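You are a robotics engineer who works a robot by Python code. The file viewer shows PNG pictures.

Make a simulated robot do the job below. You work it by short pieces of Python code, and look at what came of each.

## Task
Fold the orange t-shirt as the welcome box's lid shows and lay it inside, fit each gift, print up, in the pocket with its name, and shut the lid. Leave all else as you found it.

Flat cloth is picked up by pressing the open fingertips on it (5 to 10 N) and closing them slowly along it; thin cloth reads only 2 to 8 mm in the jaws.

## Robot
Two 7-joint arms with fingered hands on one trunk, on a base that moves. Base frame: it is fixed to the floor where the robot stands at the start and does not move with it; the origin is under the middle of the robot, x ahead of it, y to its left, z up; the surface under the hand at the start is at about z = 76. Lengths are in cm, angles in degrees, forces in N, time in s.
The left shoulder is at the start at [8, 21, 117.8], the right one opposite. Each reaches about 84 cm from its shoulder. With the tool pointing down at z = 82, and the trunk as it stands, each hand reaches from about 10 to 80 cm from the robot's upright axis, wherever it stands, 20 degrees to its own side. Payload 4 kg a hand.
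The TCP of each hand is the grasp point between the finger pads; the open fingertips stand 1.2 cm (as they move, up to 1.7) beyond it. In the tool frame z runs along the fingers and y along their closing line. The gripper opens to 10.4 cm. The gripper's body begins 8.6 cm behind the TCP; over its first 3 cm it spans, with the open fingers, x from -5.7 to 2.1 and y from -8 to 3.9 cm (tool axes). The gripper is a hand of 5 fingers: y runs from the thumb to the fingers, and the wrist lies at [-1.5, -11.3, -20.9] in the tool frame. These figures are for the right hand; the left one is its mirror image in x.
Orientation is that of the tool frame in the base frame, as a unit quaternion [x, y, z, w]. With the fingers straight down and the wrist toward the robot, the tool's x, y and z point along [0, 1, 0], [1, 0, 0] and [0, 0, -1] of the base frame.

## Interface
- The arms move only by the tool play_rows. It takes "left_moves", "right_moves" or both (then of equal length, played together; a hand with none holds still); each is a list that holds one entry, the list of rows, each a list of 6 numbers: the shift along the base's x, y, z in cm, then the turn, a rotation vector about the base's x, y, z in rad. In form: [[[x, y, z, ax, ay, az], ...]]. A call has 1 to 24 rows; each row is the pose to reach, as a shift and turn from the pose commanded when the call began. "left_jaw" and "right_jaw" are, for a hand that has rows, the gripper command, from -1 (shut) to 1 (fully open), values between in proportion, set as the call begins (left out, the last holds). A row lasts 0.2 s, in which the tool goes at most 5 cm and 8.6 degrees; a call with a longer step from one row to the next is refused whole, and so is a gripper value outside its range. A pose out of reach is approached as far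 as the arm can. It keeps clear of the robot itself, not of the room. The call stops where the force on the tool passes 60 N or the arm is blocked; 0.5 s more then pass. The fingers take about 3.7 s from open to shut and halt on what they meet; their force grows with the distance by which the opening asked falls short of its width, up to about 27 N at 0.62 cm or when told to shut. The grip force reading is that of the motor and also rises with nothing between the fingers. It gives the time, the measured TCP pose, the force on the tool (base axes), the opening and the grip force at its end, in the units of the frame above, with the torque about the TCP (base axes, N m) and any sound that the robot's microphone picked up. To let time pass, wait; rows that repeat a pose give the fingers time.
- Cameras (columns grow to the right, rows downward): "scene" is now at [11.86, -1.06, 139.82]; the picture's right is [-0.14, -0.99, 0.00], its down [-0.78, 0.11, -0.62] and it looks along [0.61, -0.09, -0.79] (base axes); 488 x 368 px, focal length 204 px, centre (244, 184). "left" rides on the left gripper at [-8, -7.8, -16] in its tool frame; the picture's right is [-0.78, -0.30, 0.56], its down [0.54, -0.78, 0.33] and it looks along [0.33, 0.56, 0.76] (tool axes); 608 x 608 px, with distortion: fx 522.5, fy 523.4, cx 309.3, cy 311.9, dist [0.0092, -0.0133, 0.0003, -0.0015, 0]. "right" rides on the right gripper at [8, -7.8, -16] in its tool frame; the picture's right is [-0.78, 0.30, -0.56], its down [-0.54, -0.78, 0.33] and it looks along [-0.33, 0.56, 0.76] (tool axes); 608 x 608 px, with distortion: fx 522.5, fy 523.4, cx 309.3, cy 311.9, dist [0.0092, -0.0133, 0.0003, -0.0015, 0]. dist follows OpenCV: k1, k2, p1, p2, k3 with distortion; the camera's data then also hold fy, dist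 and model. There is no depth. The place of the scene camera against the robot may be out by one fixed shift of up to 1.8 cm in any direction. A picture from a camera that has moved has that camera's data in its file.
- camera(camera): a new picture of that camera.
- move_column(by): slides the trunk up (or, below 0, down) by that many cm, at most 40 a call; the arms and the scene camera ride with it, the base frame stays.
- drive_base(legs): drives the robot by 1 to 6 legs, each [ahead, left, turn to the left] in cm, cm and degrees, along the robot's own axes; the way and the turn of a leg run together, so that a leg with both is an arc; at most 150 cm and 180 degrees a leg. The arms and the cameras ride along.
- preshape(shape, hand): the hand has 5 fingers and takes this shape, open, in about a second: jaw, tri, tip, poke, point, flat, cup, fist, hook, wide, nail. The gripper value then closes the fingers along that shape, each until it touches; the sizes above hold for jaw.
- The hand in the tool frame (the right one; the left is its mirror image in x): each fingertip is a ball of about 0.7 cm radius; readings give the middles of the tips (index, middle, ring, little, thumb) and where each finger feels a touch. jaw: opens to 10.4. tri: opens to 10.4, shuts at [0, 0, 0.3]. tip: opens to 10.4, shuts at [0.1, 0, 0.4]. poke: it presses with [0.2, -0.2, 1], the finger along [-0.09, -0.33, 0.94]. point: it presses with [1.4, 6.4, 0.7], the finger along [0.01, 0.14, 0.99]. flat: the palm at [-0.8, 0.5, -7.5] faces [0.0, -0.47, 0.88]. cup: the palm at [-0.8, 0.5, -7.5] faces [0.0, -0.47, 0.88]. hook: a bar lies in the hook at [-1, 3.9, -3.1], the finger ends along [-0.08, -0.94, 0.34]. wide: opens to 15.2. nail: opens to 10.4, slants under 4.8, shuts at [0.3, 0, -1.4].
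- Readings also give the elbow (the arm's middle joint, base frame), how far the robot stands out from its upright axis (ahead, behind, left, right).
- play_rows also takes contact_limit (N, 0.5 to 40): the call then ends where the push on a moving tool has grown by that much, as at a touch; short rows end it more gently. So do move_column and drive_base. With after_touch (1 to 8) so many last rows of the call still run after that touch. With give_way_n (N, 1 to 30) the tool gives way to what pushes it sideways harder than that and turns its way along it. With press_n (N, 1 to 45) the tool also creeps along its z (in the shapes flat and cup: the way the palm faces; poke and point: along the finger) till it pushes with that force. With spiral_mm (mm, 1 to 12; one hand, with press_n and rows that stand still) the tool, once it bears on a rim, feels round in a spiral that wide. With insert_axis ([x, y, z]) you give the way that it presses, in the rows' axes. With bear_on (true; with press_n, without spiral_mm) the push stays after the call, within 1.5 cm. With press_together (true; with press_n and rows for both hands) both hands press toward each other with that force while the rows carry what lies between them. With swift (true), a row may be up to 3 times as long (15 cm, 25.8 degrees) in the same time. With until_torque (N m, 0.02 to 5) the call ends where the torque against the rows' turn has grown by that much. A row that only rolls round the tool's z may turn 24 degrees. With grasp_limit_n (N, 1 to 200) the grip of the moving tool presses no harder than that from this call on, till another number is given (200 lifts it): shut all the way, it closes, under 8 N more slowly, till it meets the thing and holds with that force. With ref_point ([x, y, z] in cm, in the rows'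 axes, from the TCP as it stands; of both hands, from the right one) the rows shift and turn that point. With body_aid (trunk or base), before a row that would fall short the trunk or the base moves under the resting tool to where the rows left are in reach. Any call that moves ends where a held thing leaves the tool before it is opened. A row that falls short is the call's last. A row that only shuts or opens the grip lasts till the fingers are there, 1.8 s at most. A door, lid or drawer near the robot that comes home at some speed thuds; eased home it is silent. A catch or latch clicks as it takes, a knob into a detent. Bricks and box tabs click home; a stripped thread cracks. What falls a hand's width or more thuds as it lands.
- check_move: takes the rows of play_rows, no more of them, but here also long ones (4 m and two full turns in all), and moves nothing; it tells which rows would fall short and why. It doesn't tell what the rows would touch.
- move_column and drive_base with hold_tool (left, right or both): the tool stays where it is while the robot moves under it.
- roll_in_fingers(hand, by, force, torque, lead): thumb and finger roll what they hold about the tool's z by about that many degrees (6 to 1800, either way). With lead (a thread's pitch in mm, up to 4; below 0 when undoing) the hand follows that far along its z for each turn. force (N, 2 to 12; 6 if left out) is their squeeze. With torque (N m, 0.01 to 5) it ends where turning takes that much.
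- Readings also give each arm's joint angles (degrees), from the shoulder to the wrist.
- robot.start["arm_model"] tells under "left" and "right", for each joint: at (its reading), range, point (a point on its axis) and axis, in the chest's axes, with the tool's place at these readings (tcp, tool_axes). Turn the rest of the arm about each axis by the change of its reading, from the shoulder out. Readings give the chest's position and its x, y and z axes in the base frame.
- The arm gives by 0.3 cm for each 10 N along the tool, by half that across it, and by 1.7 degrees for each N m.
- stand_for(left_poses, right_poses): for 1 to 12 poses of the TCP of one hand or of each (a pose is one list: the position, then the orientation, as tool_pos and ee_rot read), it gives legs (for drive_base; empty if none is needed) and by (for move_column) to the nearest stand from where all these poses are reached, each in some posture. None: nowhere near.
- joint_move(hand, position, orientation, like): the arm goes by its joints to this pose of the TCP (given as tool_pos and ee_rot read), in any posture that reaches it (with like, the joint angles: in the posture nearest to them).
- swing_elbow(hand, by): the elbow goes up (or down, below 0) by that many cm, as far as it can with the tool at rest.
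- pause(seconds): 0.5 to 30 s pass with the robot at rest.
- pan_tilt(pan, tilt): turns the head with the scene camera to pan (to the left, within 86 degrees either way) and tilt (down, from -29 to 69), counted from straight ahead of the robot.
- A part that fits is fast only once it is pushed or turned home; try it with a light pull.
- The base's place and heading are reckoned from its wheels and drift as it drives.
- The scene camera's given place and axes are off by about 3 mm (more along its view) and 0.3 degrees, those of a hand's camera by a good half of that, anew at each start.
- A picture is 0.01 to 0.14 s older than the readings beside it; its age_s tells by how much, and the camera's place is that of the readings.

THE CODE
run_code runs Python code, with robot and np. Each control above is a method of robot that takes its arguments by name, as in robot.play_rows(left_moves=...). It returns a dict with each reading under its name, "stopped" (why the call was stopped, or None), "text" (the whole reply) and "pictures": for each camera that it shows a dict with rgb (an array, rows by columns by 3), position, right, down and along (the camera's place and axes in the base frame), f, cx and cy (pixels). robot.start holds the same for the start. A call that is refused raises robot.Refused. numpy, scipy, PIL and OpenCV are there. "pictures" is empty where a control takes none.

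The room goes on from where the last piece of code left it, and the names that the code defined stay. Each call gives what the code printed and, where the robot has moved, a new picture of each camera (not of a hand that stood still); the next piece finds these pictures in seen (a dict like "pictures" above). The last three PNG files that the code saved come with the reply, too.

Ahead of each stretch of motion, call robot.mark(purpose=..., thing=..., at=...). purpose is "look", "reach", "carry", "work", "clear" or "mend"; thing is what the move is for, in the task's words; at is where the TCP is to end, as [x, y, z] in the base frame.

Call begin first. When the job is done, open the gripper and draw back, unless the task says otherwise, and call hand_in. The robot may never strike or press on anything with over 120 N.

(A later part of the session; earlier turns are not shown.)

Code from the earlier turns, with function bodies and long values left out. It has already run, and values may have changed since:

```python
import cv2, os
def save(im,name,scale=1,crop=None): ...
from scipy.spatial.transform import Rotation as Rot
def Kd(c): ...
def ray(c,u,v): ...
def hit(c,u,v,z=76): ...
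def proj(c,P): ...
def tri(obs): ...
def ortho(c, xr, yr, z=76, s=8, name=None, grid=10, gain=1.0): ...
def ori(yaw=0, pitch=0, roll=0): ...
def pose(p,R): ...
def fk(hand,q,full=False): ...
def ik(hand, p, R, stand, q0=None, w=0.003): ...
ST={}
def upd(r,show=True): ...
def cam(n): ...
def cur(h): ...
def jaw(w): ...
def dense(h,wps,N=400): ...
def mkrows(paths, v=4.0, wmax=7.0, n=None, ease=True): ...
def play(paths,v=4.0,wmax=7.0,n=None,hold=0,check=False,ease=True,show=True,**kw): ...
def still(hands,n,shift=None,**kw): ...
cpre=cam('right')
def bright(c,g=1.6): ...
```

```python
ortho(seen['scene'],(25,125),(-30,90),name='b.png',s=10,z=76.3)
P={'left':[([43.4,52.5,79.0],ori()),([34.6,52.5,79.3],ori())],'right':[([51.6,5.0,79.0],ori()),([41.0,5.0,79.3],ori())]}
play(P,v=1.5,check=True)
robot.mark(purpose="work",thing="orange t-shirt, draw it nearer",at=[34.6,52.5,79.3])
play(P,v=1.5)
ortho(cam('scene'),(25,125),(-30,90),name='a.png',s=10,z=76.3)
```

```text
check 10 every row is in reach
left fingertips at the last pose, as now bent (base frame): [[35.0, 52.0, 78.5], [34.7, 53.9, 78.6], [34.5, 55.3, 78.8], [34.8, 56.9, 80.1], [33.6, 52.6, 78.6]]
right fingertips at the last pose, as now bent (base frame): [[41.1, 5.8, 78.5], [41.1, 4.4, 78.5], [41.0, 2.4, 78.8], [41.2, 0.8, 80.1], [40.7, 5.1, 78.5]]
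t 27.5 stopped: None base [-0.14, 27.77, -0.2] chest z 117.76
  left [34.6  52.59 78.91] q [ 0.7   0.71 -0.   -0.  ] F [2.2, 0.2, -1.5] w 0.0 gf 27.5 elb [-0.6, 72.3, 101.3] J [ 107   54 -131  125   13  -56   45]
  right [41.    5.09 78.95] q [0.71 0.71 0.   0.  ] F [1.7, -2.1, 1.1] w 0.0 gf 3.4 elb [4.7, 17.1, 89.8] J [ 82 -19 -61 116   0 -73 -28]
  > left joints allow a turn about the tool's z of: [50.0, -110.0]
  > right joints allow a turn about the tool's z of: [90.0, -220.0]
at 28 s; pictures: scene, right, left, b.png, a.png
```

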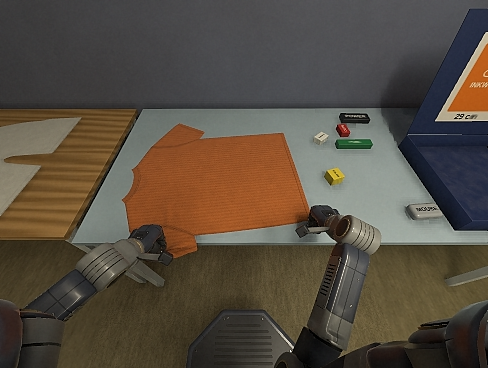

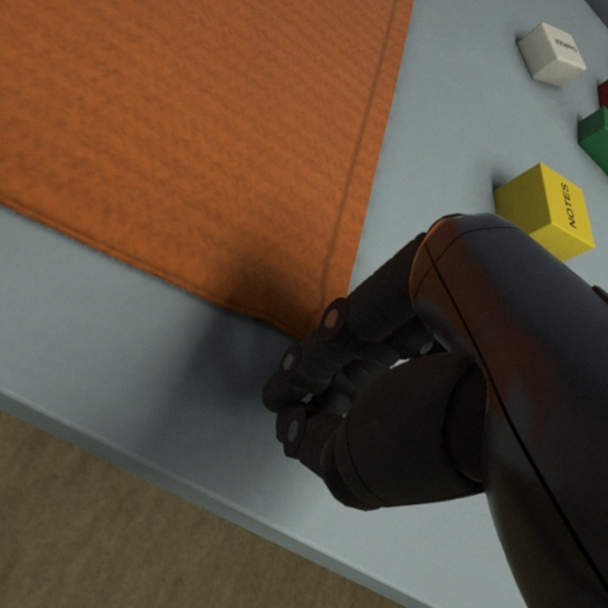

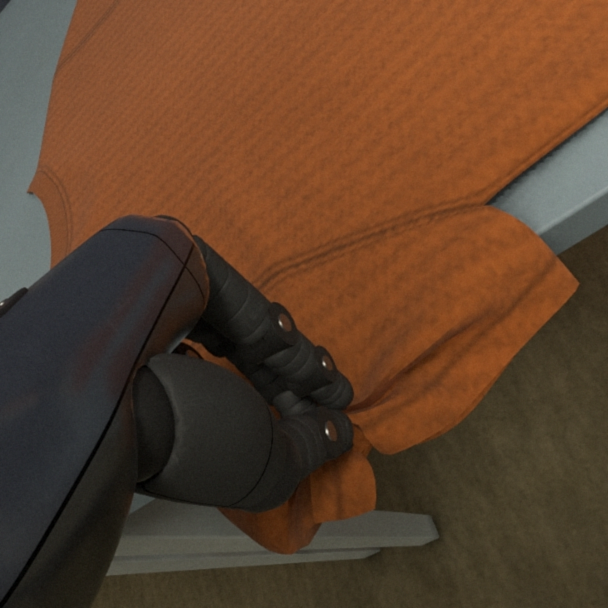

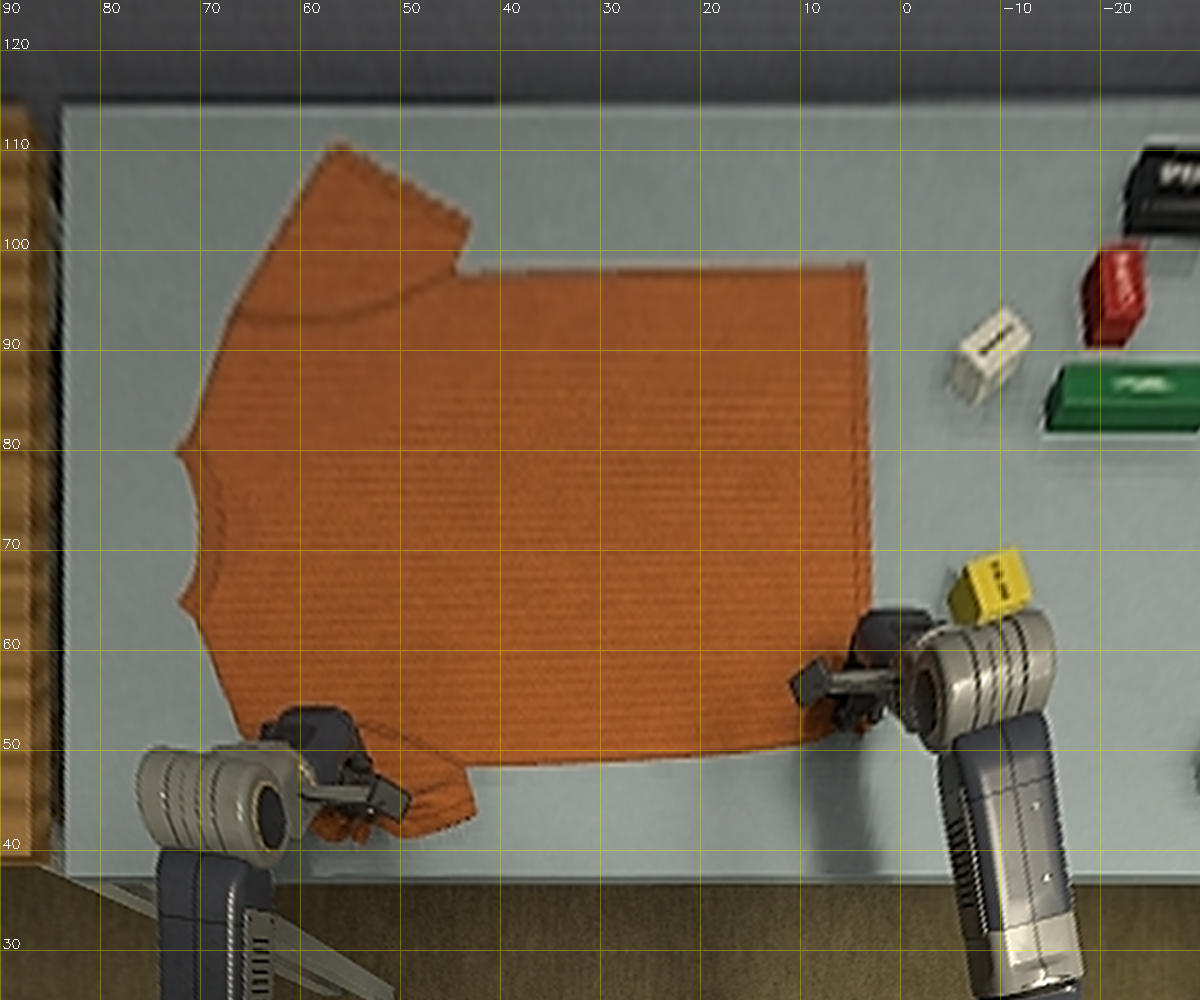

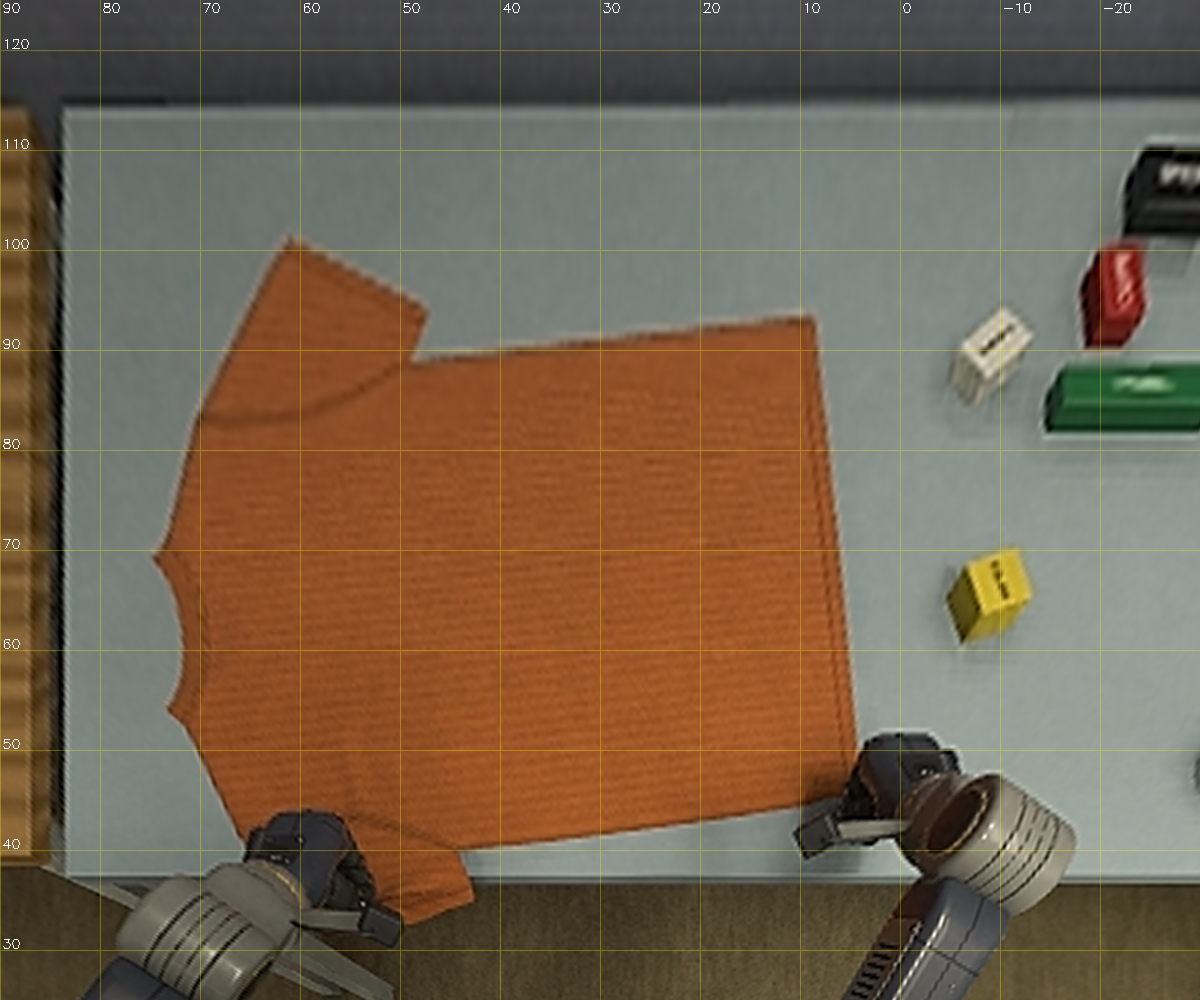

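```python
print(ST['left_fingertips'],ST['right_fingertips'])
TZ=76.3
ortho(seen['right'],(35,75),(-8,32),name='b.png',s=22,z=TZ,grid=2,gain=1.3)
def omask(c):
    a=cv2.GaussianBlur(c['rgb'],(3,3),0).astype(float)
    return (a[...,0]>1.45*a[...,1])&(a[...,1]>1.25*a[...,2])&(a[...,0]>45)
def outline(c,z=TZ):
    m=omask(c).astype(np.uint8)
    cs,_=cv2.findContours(m,cv2.RETR_EXTERNAL,cv2.CHAIN_APPROX_NONE)
    k=max(cs,key=cv2.contourArea)[:,0,:]
    return np.array([hit(c,u,v,z) for u,v in k])[:,:2],k
O,k=outline(seen['right'])
s=O[(O[:,1]>9)&(O[:,1]<20)&(O[:,0]<47)];a=np.polyfit(s[:,1],s[:,0],1);print('side x=f(y)',a,np.std(np.polyval(a,s[:,1])-s[:,0]))
s=O[(O[:,0]>52)&(O[:,0]<70)&(O[:,1]<9)];b=np.polyfit(s[:,0],s[:,1],1);print('hem y=f(x)',b,np.std(np.polyval(b,s[:,0])-s[:,1]))
y=(b[0]*a[1]+b[1])/(1-b[0]*a[0]);print('corner',np.polyval(a,y),y)
```

```text
[[-0.6, 0.45, 0.48], [0.92, 0.21, 0.38], [2.68, -0.16, 0.15], [4.36, 0.17, -1.18], [-0.06, -0.78, 0.26]] [[0.7, 0.35, 0.34], [-1.06, 0.3, 0.38], [-2.73, 0.35, 0.07], [-4.33, 0.54, -1.25], [-0.16, -0.4, 0.13]]
side x=f(y) [ 0.1  42.67] 0.8582116304174319
hem y=f(x) [ 0.1  -1.31] 0.021463941403507287
corner 42.95583641793966 2.829856126517754
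at 28 s; pictures: b.png
```

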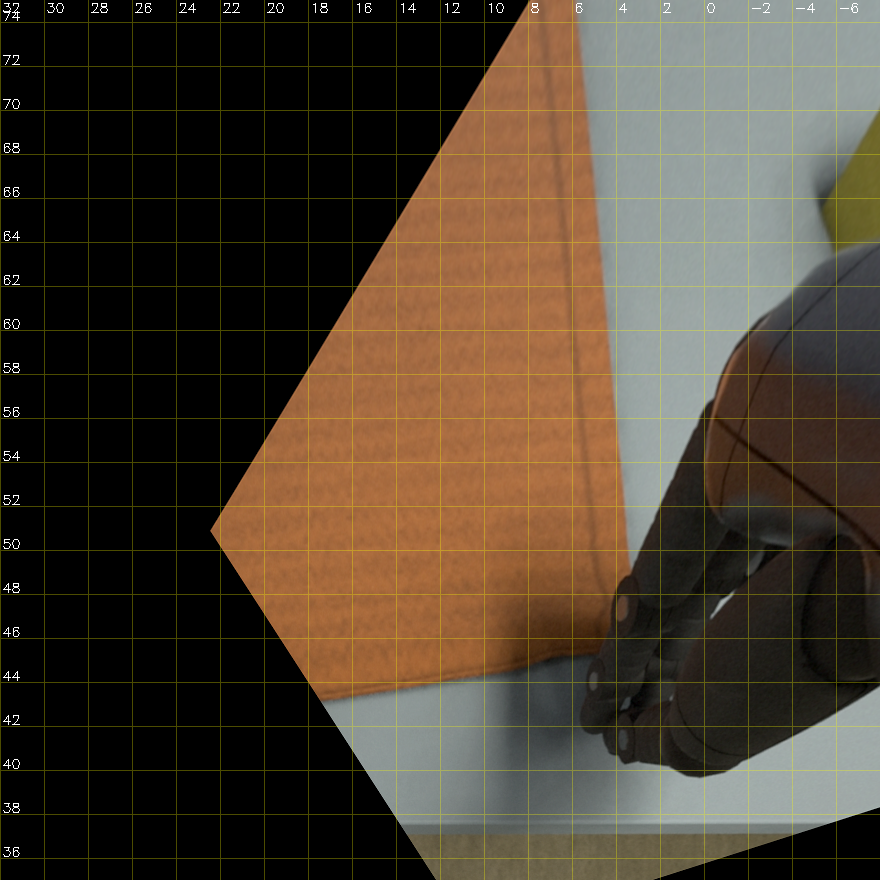

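```python
P={'right':[([44,6.3,80.5],ori(48)),([46.55,8.1,79.6],ori(97)),([46.55,8.1,78.2],ori(97))]}
r=play(P,v=1.5,wmax=8,check=True)
robot.mark(purpose="mend",thing="orange t-shirt, near hem corner",at=[46.55,8.1,77.3])
play(P,v=1.5,wmax=8,right_jaw=jaw(5.5))
ortho(cam('right'),(38,62),(-4,20),name='b.png',s=32,z=TZ,grid=2,gain=1.4)
```

```text
check 15 every row is in reach
right fingertips at the last pose, as now bent (base frame): [[45.8, 8.4, 77.8], [47.6, 8.6, 77.8], [49.2, 8.9, 78.1], [50.8, 9.1, 79.4], [46.8, 7.8, 78.1]]
t 31.0 stopped: None base [-0.14, 27.77, -0.2] chest z 117.73
  left [34.6  52.53 78.95] q [ 0.7   0.71 -0.   -0.  ] F [2.9, 0.2, -1.6] w 0.0 gf 26.5 elb [-0.6, 72.3, 101.3] J [ 107   54 -131  126   13  -56   45]
  right [46.53  8.11 78.22] q [-0.06  1.   -0.   -0.  ] F [1.1, -1.4, 1.4] w 5.48 gf 0.0 elb [20.2, -10.0, 95.9] J [ 48  45 -65  72  77 -90 -84]
  > right joints allow a turn about the tool's z of: [180.0, -110.0]
at 31 s; pictures: scene, right, b.png
```

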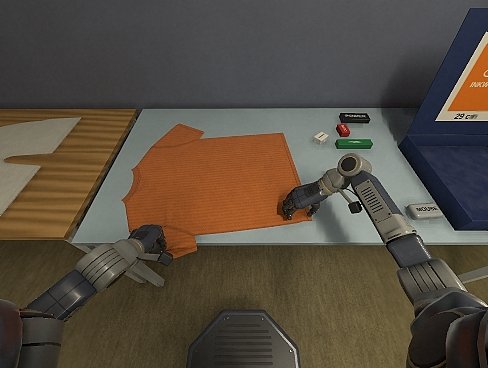

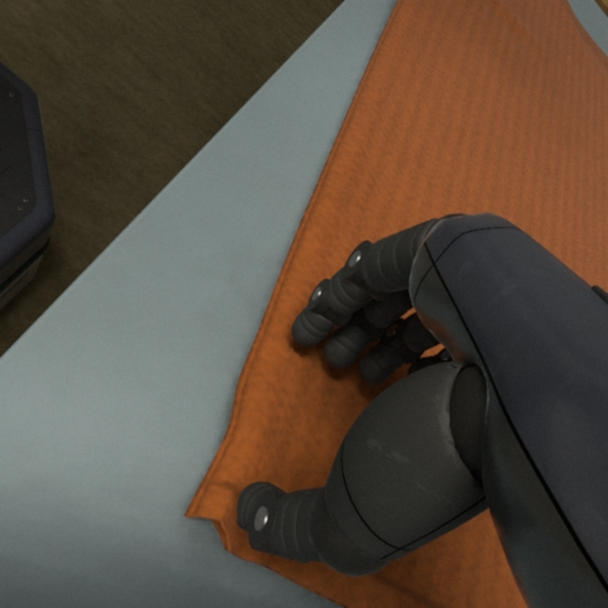

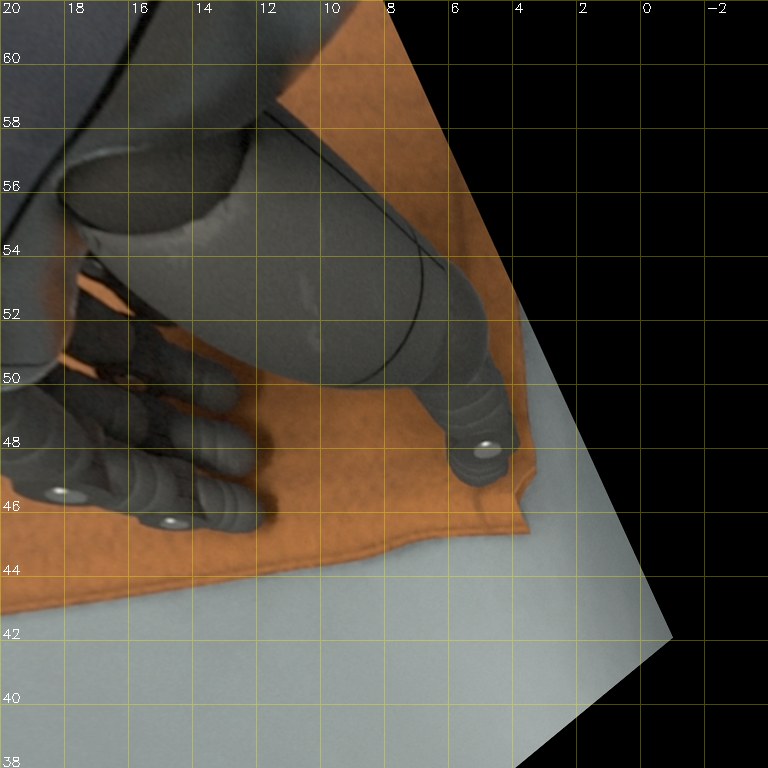

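```python
r=still(['right'],8,shift={'right':[0,0.3,0]},press_n=7)
r=still(['right'],10,shift={'right':[-0.3,2.2,0]},press_n=7,right_jaw=-1)
print(ST['right_fingertips'])
save(bright(cam('right'),1.3),'a.png',3,(150,260,480,590))
```

```text
t 33.1 stopped: None base [-0.14, 27.77, -0.2] chest z 117.74
  left [34.59 52.53 78.94] q [ 0.7   0.71 -0.   -0.  ] F [3.0, 0.1, -1.7] w 0.0 gf 26.8 elb [-0.6, 72.3, 101.3] J [ 107   54 -131  126   13  -56   45]
  right [46.57  8.34 77.36] q [-0.06  1.    0.   -0.  ] F [0.1, -2.2, 5.1] w 5.48 gf 0.1 elb [20.1, -9.7, 95.7] J [ 48  44 -65  71  76 -89 -85]
  > right joints allow a turn about the tool's z of: [180.0, -110.0]
t 35.6 stopped: None base [-0.14, 27.77, -0.2] chest z 117.74
  left [34.57 52.55 78.94] q [ 0.7   0.71 -0.   -0.  ] F [2.9, -0.1, -1.6] w 0.0 gf 27.5 elb [-0.6, 72.3, 101.3] J [ 107   54 -131  126   13  -56   45]
  right [46.3  10.62 77.4 ] q [-0.06  1.   -0.   -0.  ] F [0.7, -3.9, 8.0] w 0.0 gf 26.5 elb [20.4, -9.0, 95.3] J [ 46  43 -66  73  75 -88 -82]
  > right joints allow a turn about the tool's z of: [180.0, -110.0]
[[0.63, 0.28, 0.43], [-1.05, 0.29, 0.39], [-2.75, 0.01, 0.08], [-4.28, 0.18, -1.19], [0.03, -1.36, 0.41]]
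at 36 s; pictures: scene, right, a.png
```

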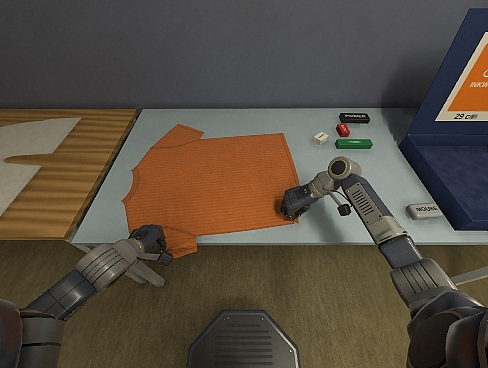

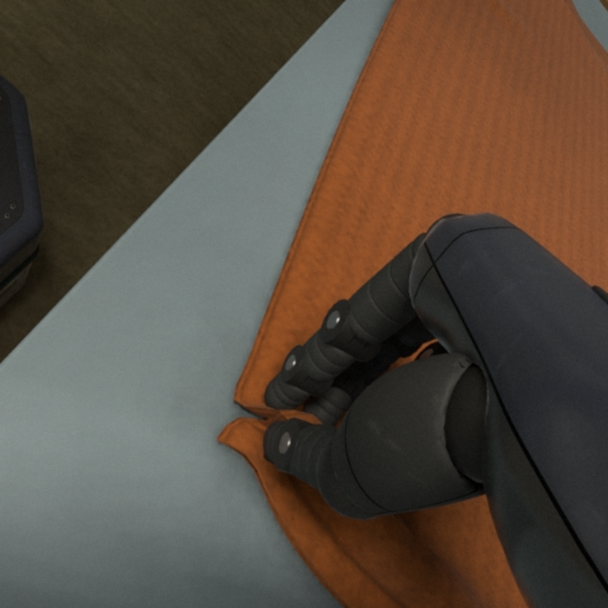

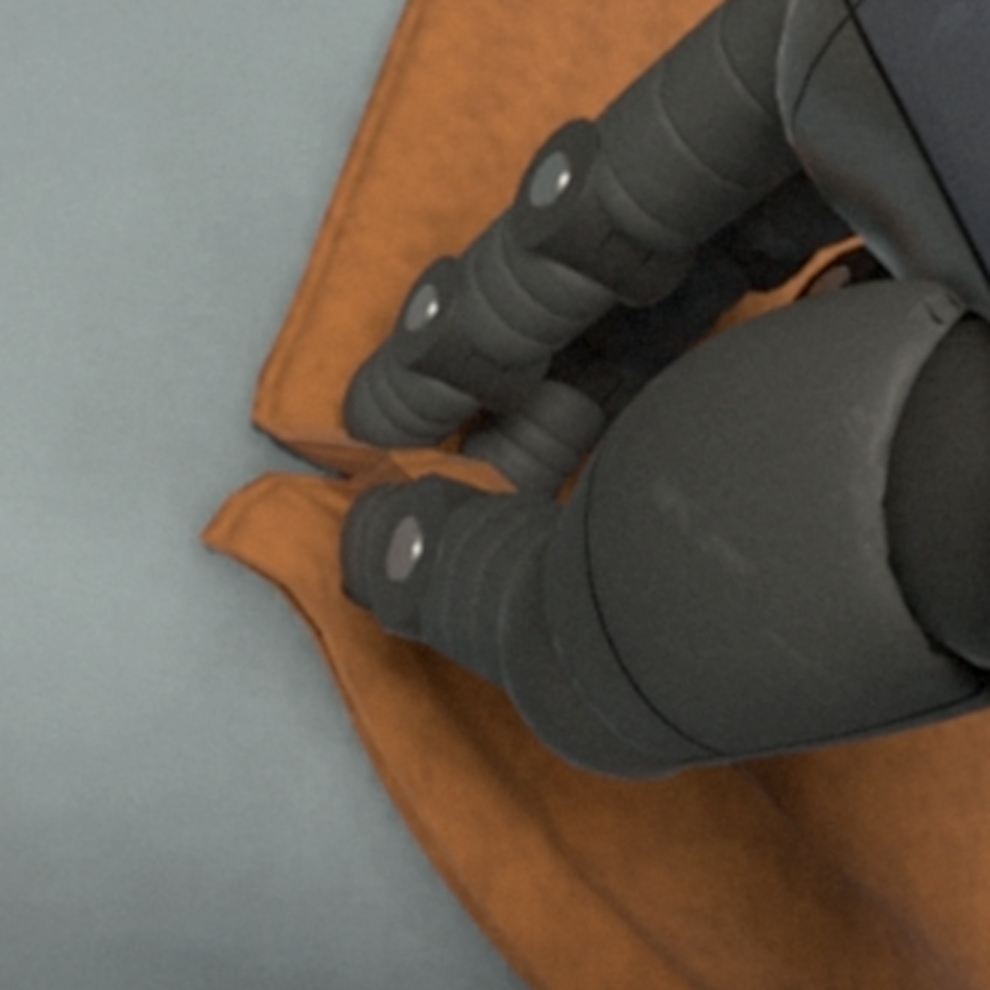

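```python
ang=6.5
def sf(u,v,z,a=None):
    a=np.radians(ang if a is None else a);return np.array([u*np.cos(a)-v*np.sin(a),u*np.sin(a)+v*np.cos(a),z])
def uv(p,a=None):
    a=np.radians(ang if a is None else a);return np.array([p[0]*np.cos(a)+p[1]*np.sin(a),-p[0]*np.sin(a)+p[1]*np.cos(a)])
def lean(R,deg,a=None):
    # top of the hand leans toward +u by deg
    a=np.radians(ang if a is None else a);return Rot.from_rotvec(np.radians(deg)*np.array([-np.sin(a),np.cos(a),0]))*R
ul,vl=uv(cur('left')[0]);ur,vr=uv(cur('right')[0]);print(ul,vl,ur,vr)
P={'left':[(sf(44.5,vl,83),ori(3)),(sf(51.5,vl,87),ori(6)),(sf(58,vl,86.5),lean(ori(6),8))],
   'right':[(sf(49.2,vr,79.8),ori(97)),(sf(53,vr,82),ori(97)),(sf(56.5,vr,82),ori(97))]}
play(P,v=2,check=True)
robot.mark(purpose="work",thing="orange t-shirt, fold the near side in",at=list(sf(69,vl,79)))
play(P,v=2)
ortho(cam('scene'),(25,125),(-30,90),name='a.png',s=10,z=76.3)
print(ST['left_fingertips'],ST['right_fingertips'])
```

```text
40.29660793424313 48.29876591584813 47.20459504804117 5.310424309831277
check 12 every row is in reach
left fingertips at the last pose, as now bent (base frame): [[52.7, 54.0, 85.9], [52.3, 55.5, 86.0], [51.8, 57.2, 86.4], [52.1, 58.9, 87.6], [51.4, 54.4, 86.3]]
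right fingertips at the last pose, as now bent (base frame): [[54.9, 12.0, 81.3], [56.6, 12.2, 81.3], [58.3, 12.0, 81.6], [59.8, 12.4, 82.9], [55.6, 10.6, 81.4]]
t 39.5 stopped: None base [-0.14, 27.77, -0.2] chest z 117.68
  left [52.24 54.66 86.38] q [ 0.67  0.74 -0.05 -0.05] F [1.2, 1.5, -1.8] w 0.0 gf 27.1 elb [19.8, 73.6, 105.6] J [ 61  66 -88  96  47 -72  43]
  right [55.51 11.64 81.7 ] q [-0.06  1.    0.    0.  ] F [1.2, -1.7, 1.3] w 0.0 gf 27.0 elb [28.9, -6.8, 100.9] J [ 28  58 -57  50  82 -88 -87]
  > left joints allow a turn about the tool's z of: [140.0, -150.0]
  > right joints allow a turn about the tool's z of: [250.0, -50.0]
[[-0.6, 0.45, 0.48], [0.92, 0.21, 0.38], [2.68, -0.16, 0.15], [4.36, 0.17, -1.18], [-0.06, -0.78, 0.26]] [[0.67, 0.35, 0.5], [-1.16, 0.41, 0.35], [-2.75, 0.03, 0.13], [-4.28, 0.18, -1.19], [-0.03, -1.14, 0.36]]
at 40 s; pictures: scene, right, left, a.png
```

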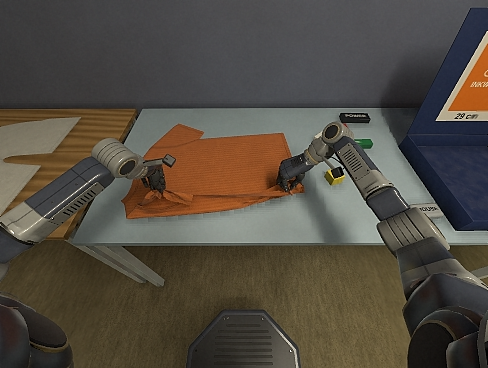

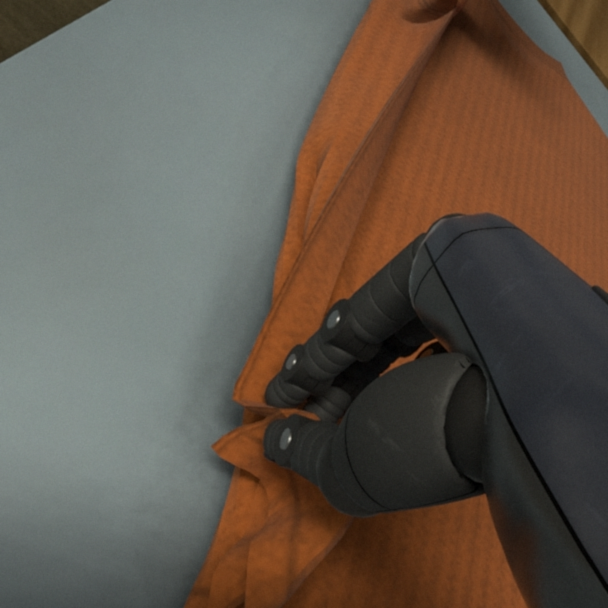

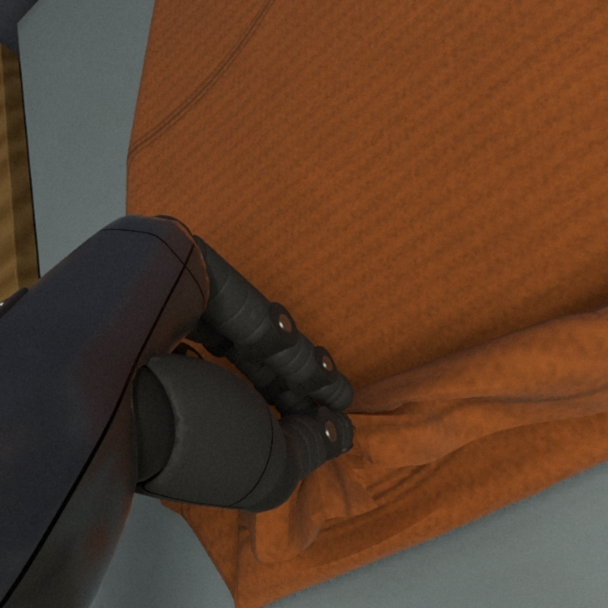

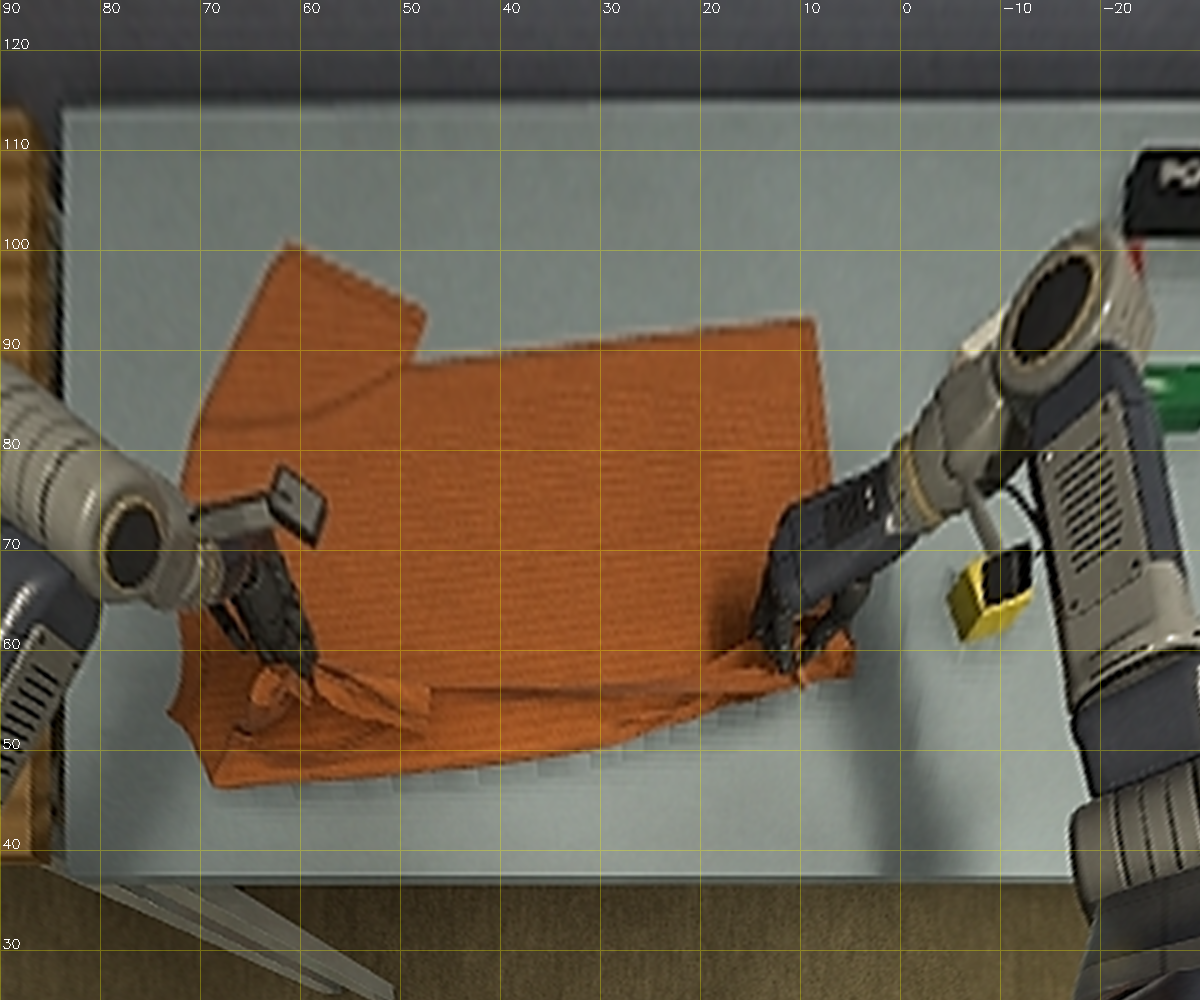

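```python
upd(robot.drive_base(legs=[[11,0,0]],hold_tool='both'))
P={'left':[(sf(64.5,vl,83.8),lean(ori(6),20)),(sf(68.5,vl,80),lean(ori(6),30))],
   'right':[(sf(59.5,vr,81),lean(ori(97),18)),(sf(61.2,vr,79.8),lean(ori(97),35))]}
r=play(P,v=2,wmax=5,check=True)
if 'every row is in reach' in r['text']:
    play(P,v=2,wmax=5)
def sortho(c,name='a.png',z=76.3,ur=(35,110),vr=(-15,80),s=13,a=None,off=(0.4,-0.6,0),gain=1.0,grid=5):
    a=ang if a is None else a
    Rz=Rot.from_euler('z',-a,degrees=True)
    d=dict(c)
    d['position']=Rz.apply(np.array(c['position'])+(np.array(off) if 'dist' not in c else 0))
    for k in('right','down','along'): d[k]=Rz.apply(np.array(c[k]))
    return ortho(d,ur,vr,z=z,s=s,name=name,grid=grid,gain=gain)
sortho(cam('scene'))
```

```text
t 42.7 stopped: None base [10.74, 27.7, -0.1] chest z 117.8
  left [52.24 54.67 86.38] q [ 0.67  0.74 -0.05 -0.05] F [1.3, 0.5, -3.1] w 0.0 gf 26.9 elb [21.7, 75.3, 104.2] J [ 80  63 -98 119  42 -77  46]
  right [55.54 11.72 81.72] q [-0.06  1.    0.   -0.  ] F [0.7, -0.2, 1.5] w 0.0 gf 26.4 elb [30.8, -9.41, 95.4] J [ 48  43 -64  82  76 -93 -75]
check 8 every row is in reach
left fingertips at the last pose, as now bent (base frame): [[62.8, 55.1, 79.4], [62.4, 56.6, 79.6], [62.1, 58.4, 80.0], [62.9, 60.1, 81.0], [61.7, 55.5, 80.2]]
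right fingertips at the last pose, as now bent (base frame): [[59.3, 12.5, 79.8], [60.8, 12.7, 78.9], [62.4, 12.5, 78.2], [64.3, 12.9, 78.4], [60.1, 11.1, 79.5]]
t 46.1 stopped: None base [10.71, 27.7, -0.1] chest z 117.81
  left [62.53 55.74 80.  ] q [ 0.65  0.72 -0.19 -0.17] F [1.4, -2.4, -0.8] w 0.0 gf 27.3 elb [35.6, 70.4, 105.41] J [ 49  66 -86  71  63 -79  29]
  right [60.23 12.17 79.78] q [-0.06  0.95 -0.02 -0.3 ] F [1.1, -1.2, 0.8] w 0.0 gf 27.0 elb [45.7, 1.6, 105.2] J [   7   67  -58    6   89 -107  -87]
  > left joints allow a turn about the tool's z of: [80.0, -100.0]
  > right joints allow a turn about the tool's z of: [190.0, 0.0]
at 46 s; pictures: scene, right, left, a.png
```

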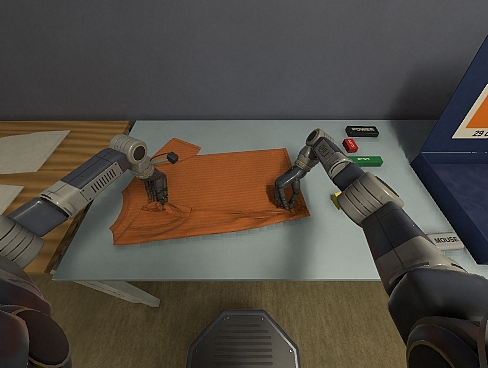

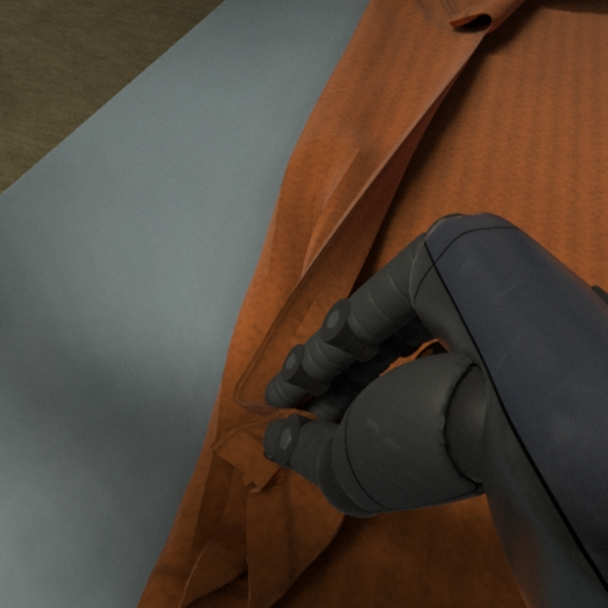

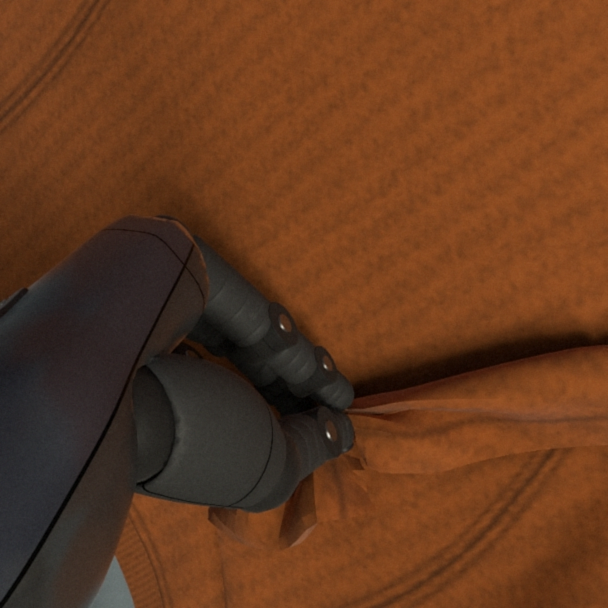

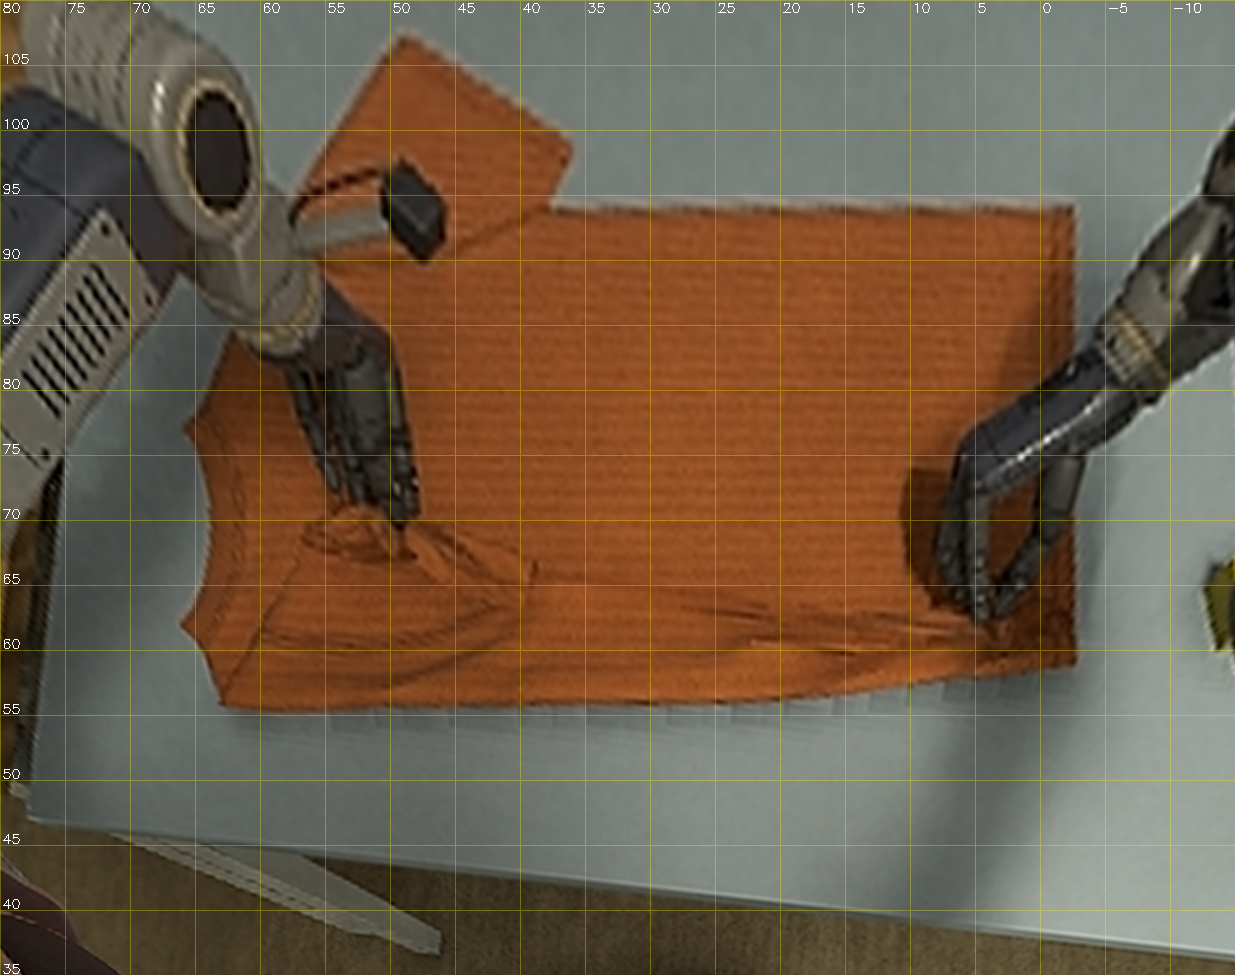

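```python
save(bright(seen['right'],1.5),'a.png',2)
sortho(seen['right'],'b.png',z=76.6,ur=(48,75),vr=(-8,30),s=28,gain=1.5,grid=2)
save(bright(seen['scene'],1.4),'c.png',8,(220,150,340,250))
```

```text
at 46 s; pictures: a.png, b.png, c.png
```

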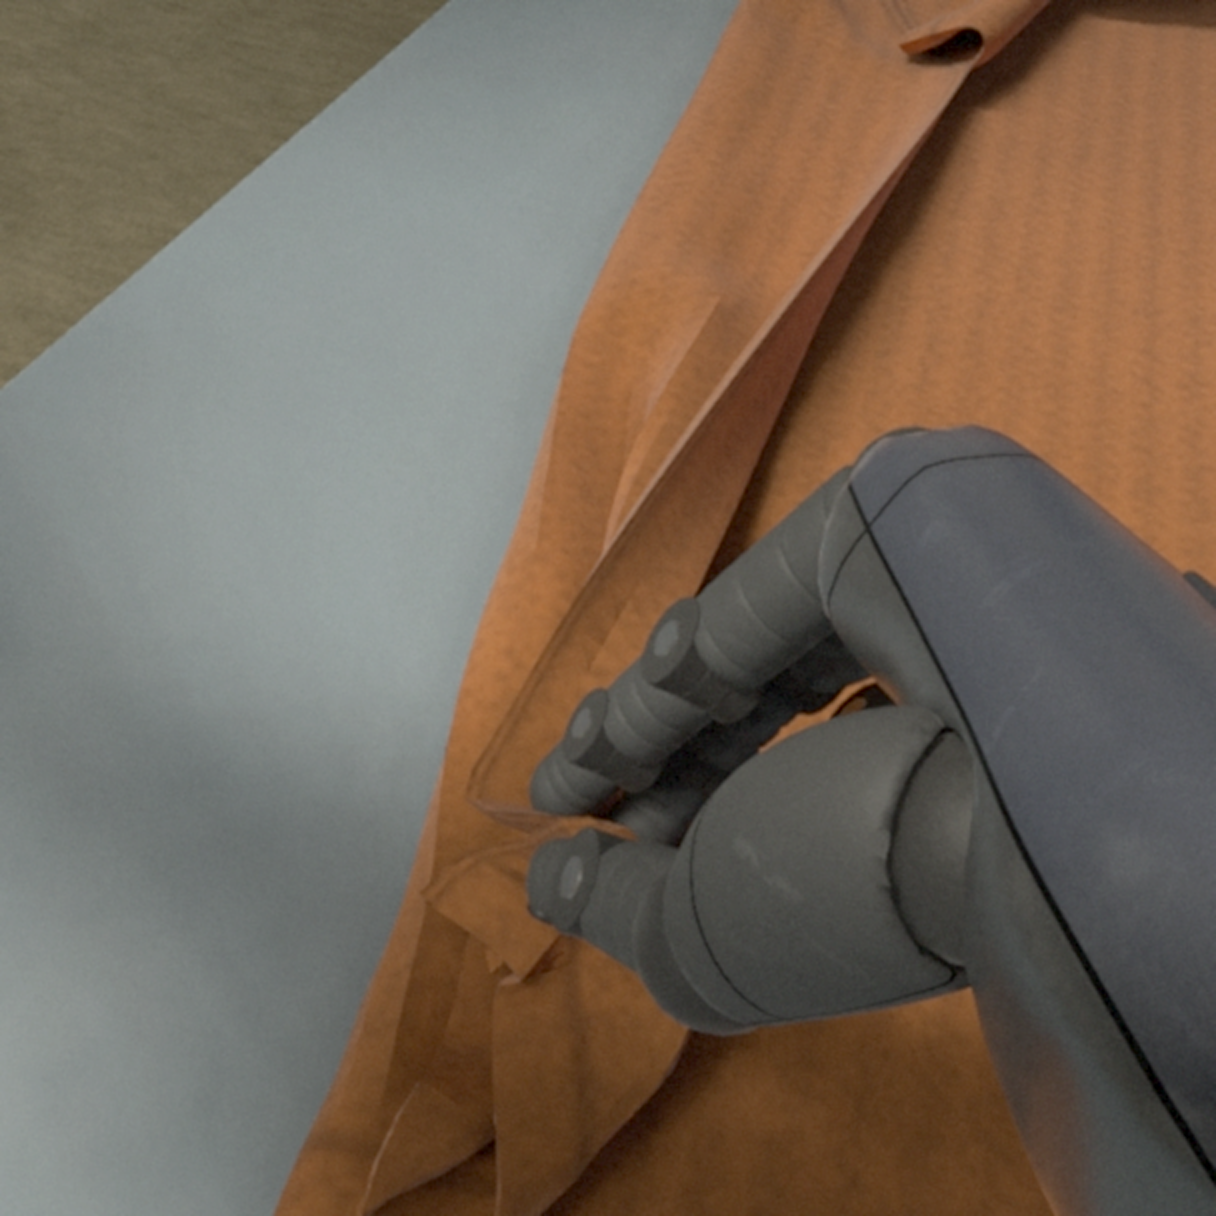

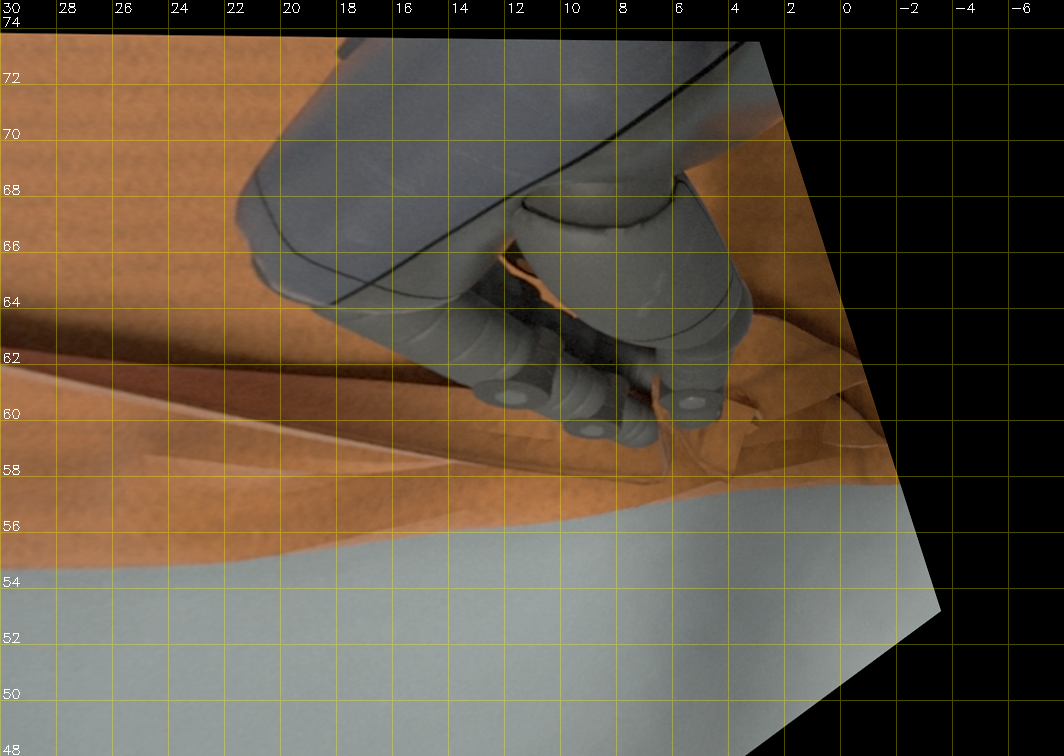

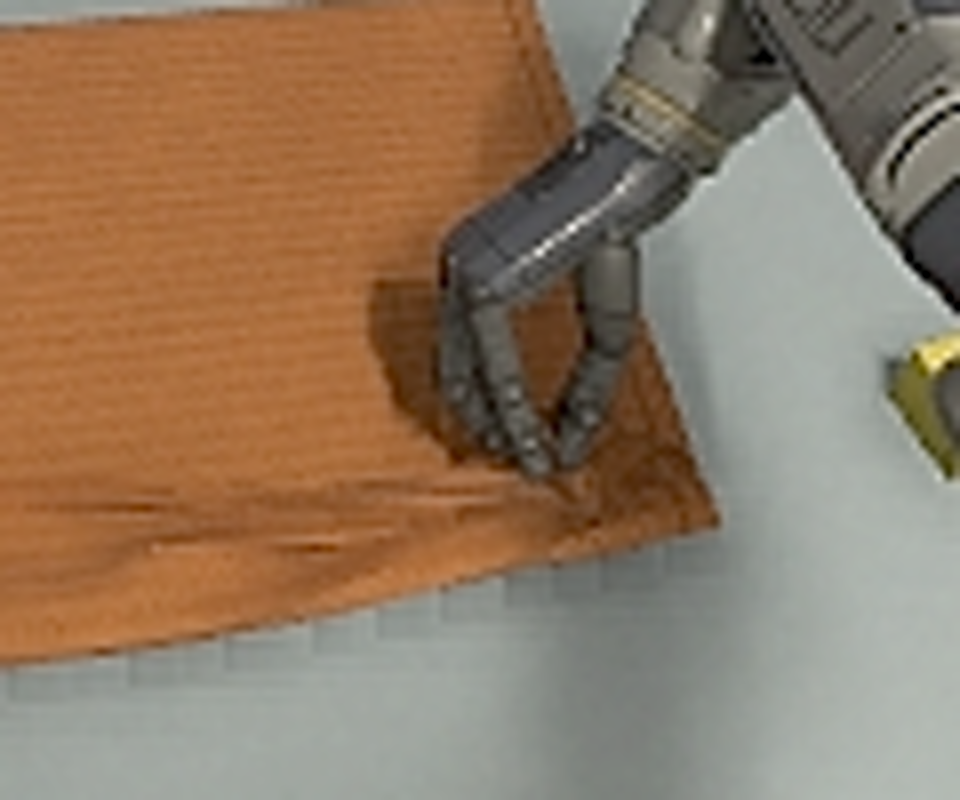

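```python
robot.mark(purpose="clear",thing="orange t-shirt, near flap",at=list(sf(72,vl,88)))
P={'left':[(sf(69.2,vl,79.2),lean(ori(6),30)),(sf(70.5,vl,79.4),lean(ori(6),30))],
   'right':[(sf(61.2,vr-0.7,79.6),lean(ori(97),34)),(sf(61.3,vr-1.7,79.8),lean(ori(97),33))]}
play(P,n=8,ease=False,left_jaw=jaw(5),right_jaw=jaw(5.5))
P={'left':[(sf(72,vl,83),lean(ori(6),22)),(sf(74,vl,88),lean(ori(6),5))],
   'right':[(sf(62,vr-2,83.5),lean(ori(95),22)),(sf(64,vr-2,88),lean(ori(80),4))]}
play(P,v=2.5,wmax=7)
sortho(cam('scene'))
```

```text
t 48.6 stopped: None base [10.71, 27.7, -0.1] chest z 117.81
  left [64.59 55.93 79.47] q [ 0.65  0.72 -0.19 -0.17] F [1.7, 0.4, -1.8] w 5.0 gf 0.1 elb [37.1, 69.3, 105.5] J [ 45  66 -84  64  63 -78  26]
  right [60.46 10.54 79.9 ] q [-0.06  0.96 -0.01 -0.28] F [0.9, 0.4, -0.6] w 5.62 gf 0.0 elb [45.2, 0.0, 104.9] J [  10   66  -57   10   88 -107  -88]
  > left joints allow a turn about the tool's z of: [70.0, -90.0]
  > right joints allow a turn about the tool's z of: [190.0, 0.0]
t 50.8 stopped: None base [10.71, 27.7, -0.1] chest z 117.76
  left [68.12 56.34 88.03] q [ 0.67  0.74 -0.03 -0.03] F [0.0, 0.8, -2.2] w 5.0 gf 0.0 elb [33.1, 72.8, 106.8] J [ 56  69 -84  87  49 -69  38]
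  right [63.11 10.56 87.96] q [ 0.09  1.   -0.01 -0.03] F [0.9, -1.8, 1.5] w 5.62 gf 0.1 elb [36.6, -10.2, 100.3] J [ 39  56 -58  72  80 -90 -58]
  > left joints allow a turn about the tool's z of: [110.0, -130.0]
  > right joints allow a turn about the tool's z of: [130.0, -110.0]
at 51 s; pictures: scene, right, left, a.png
```

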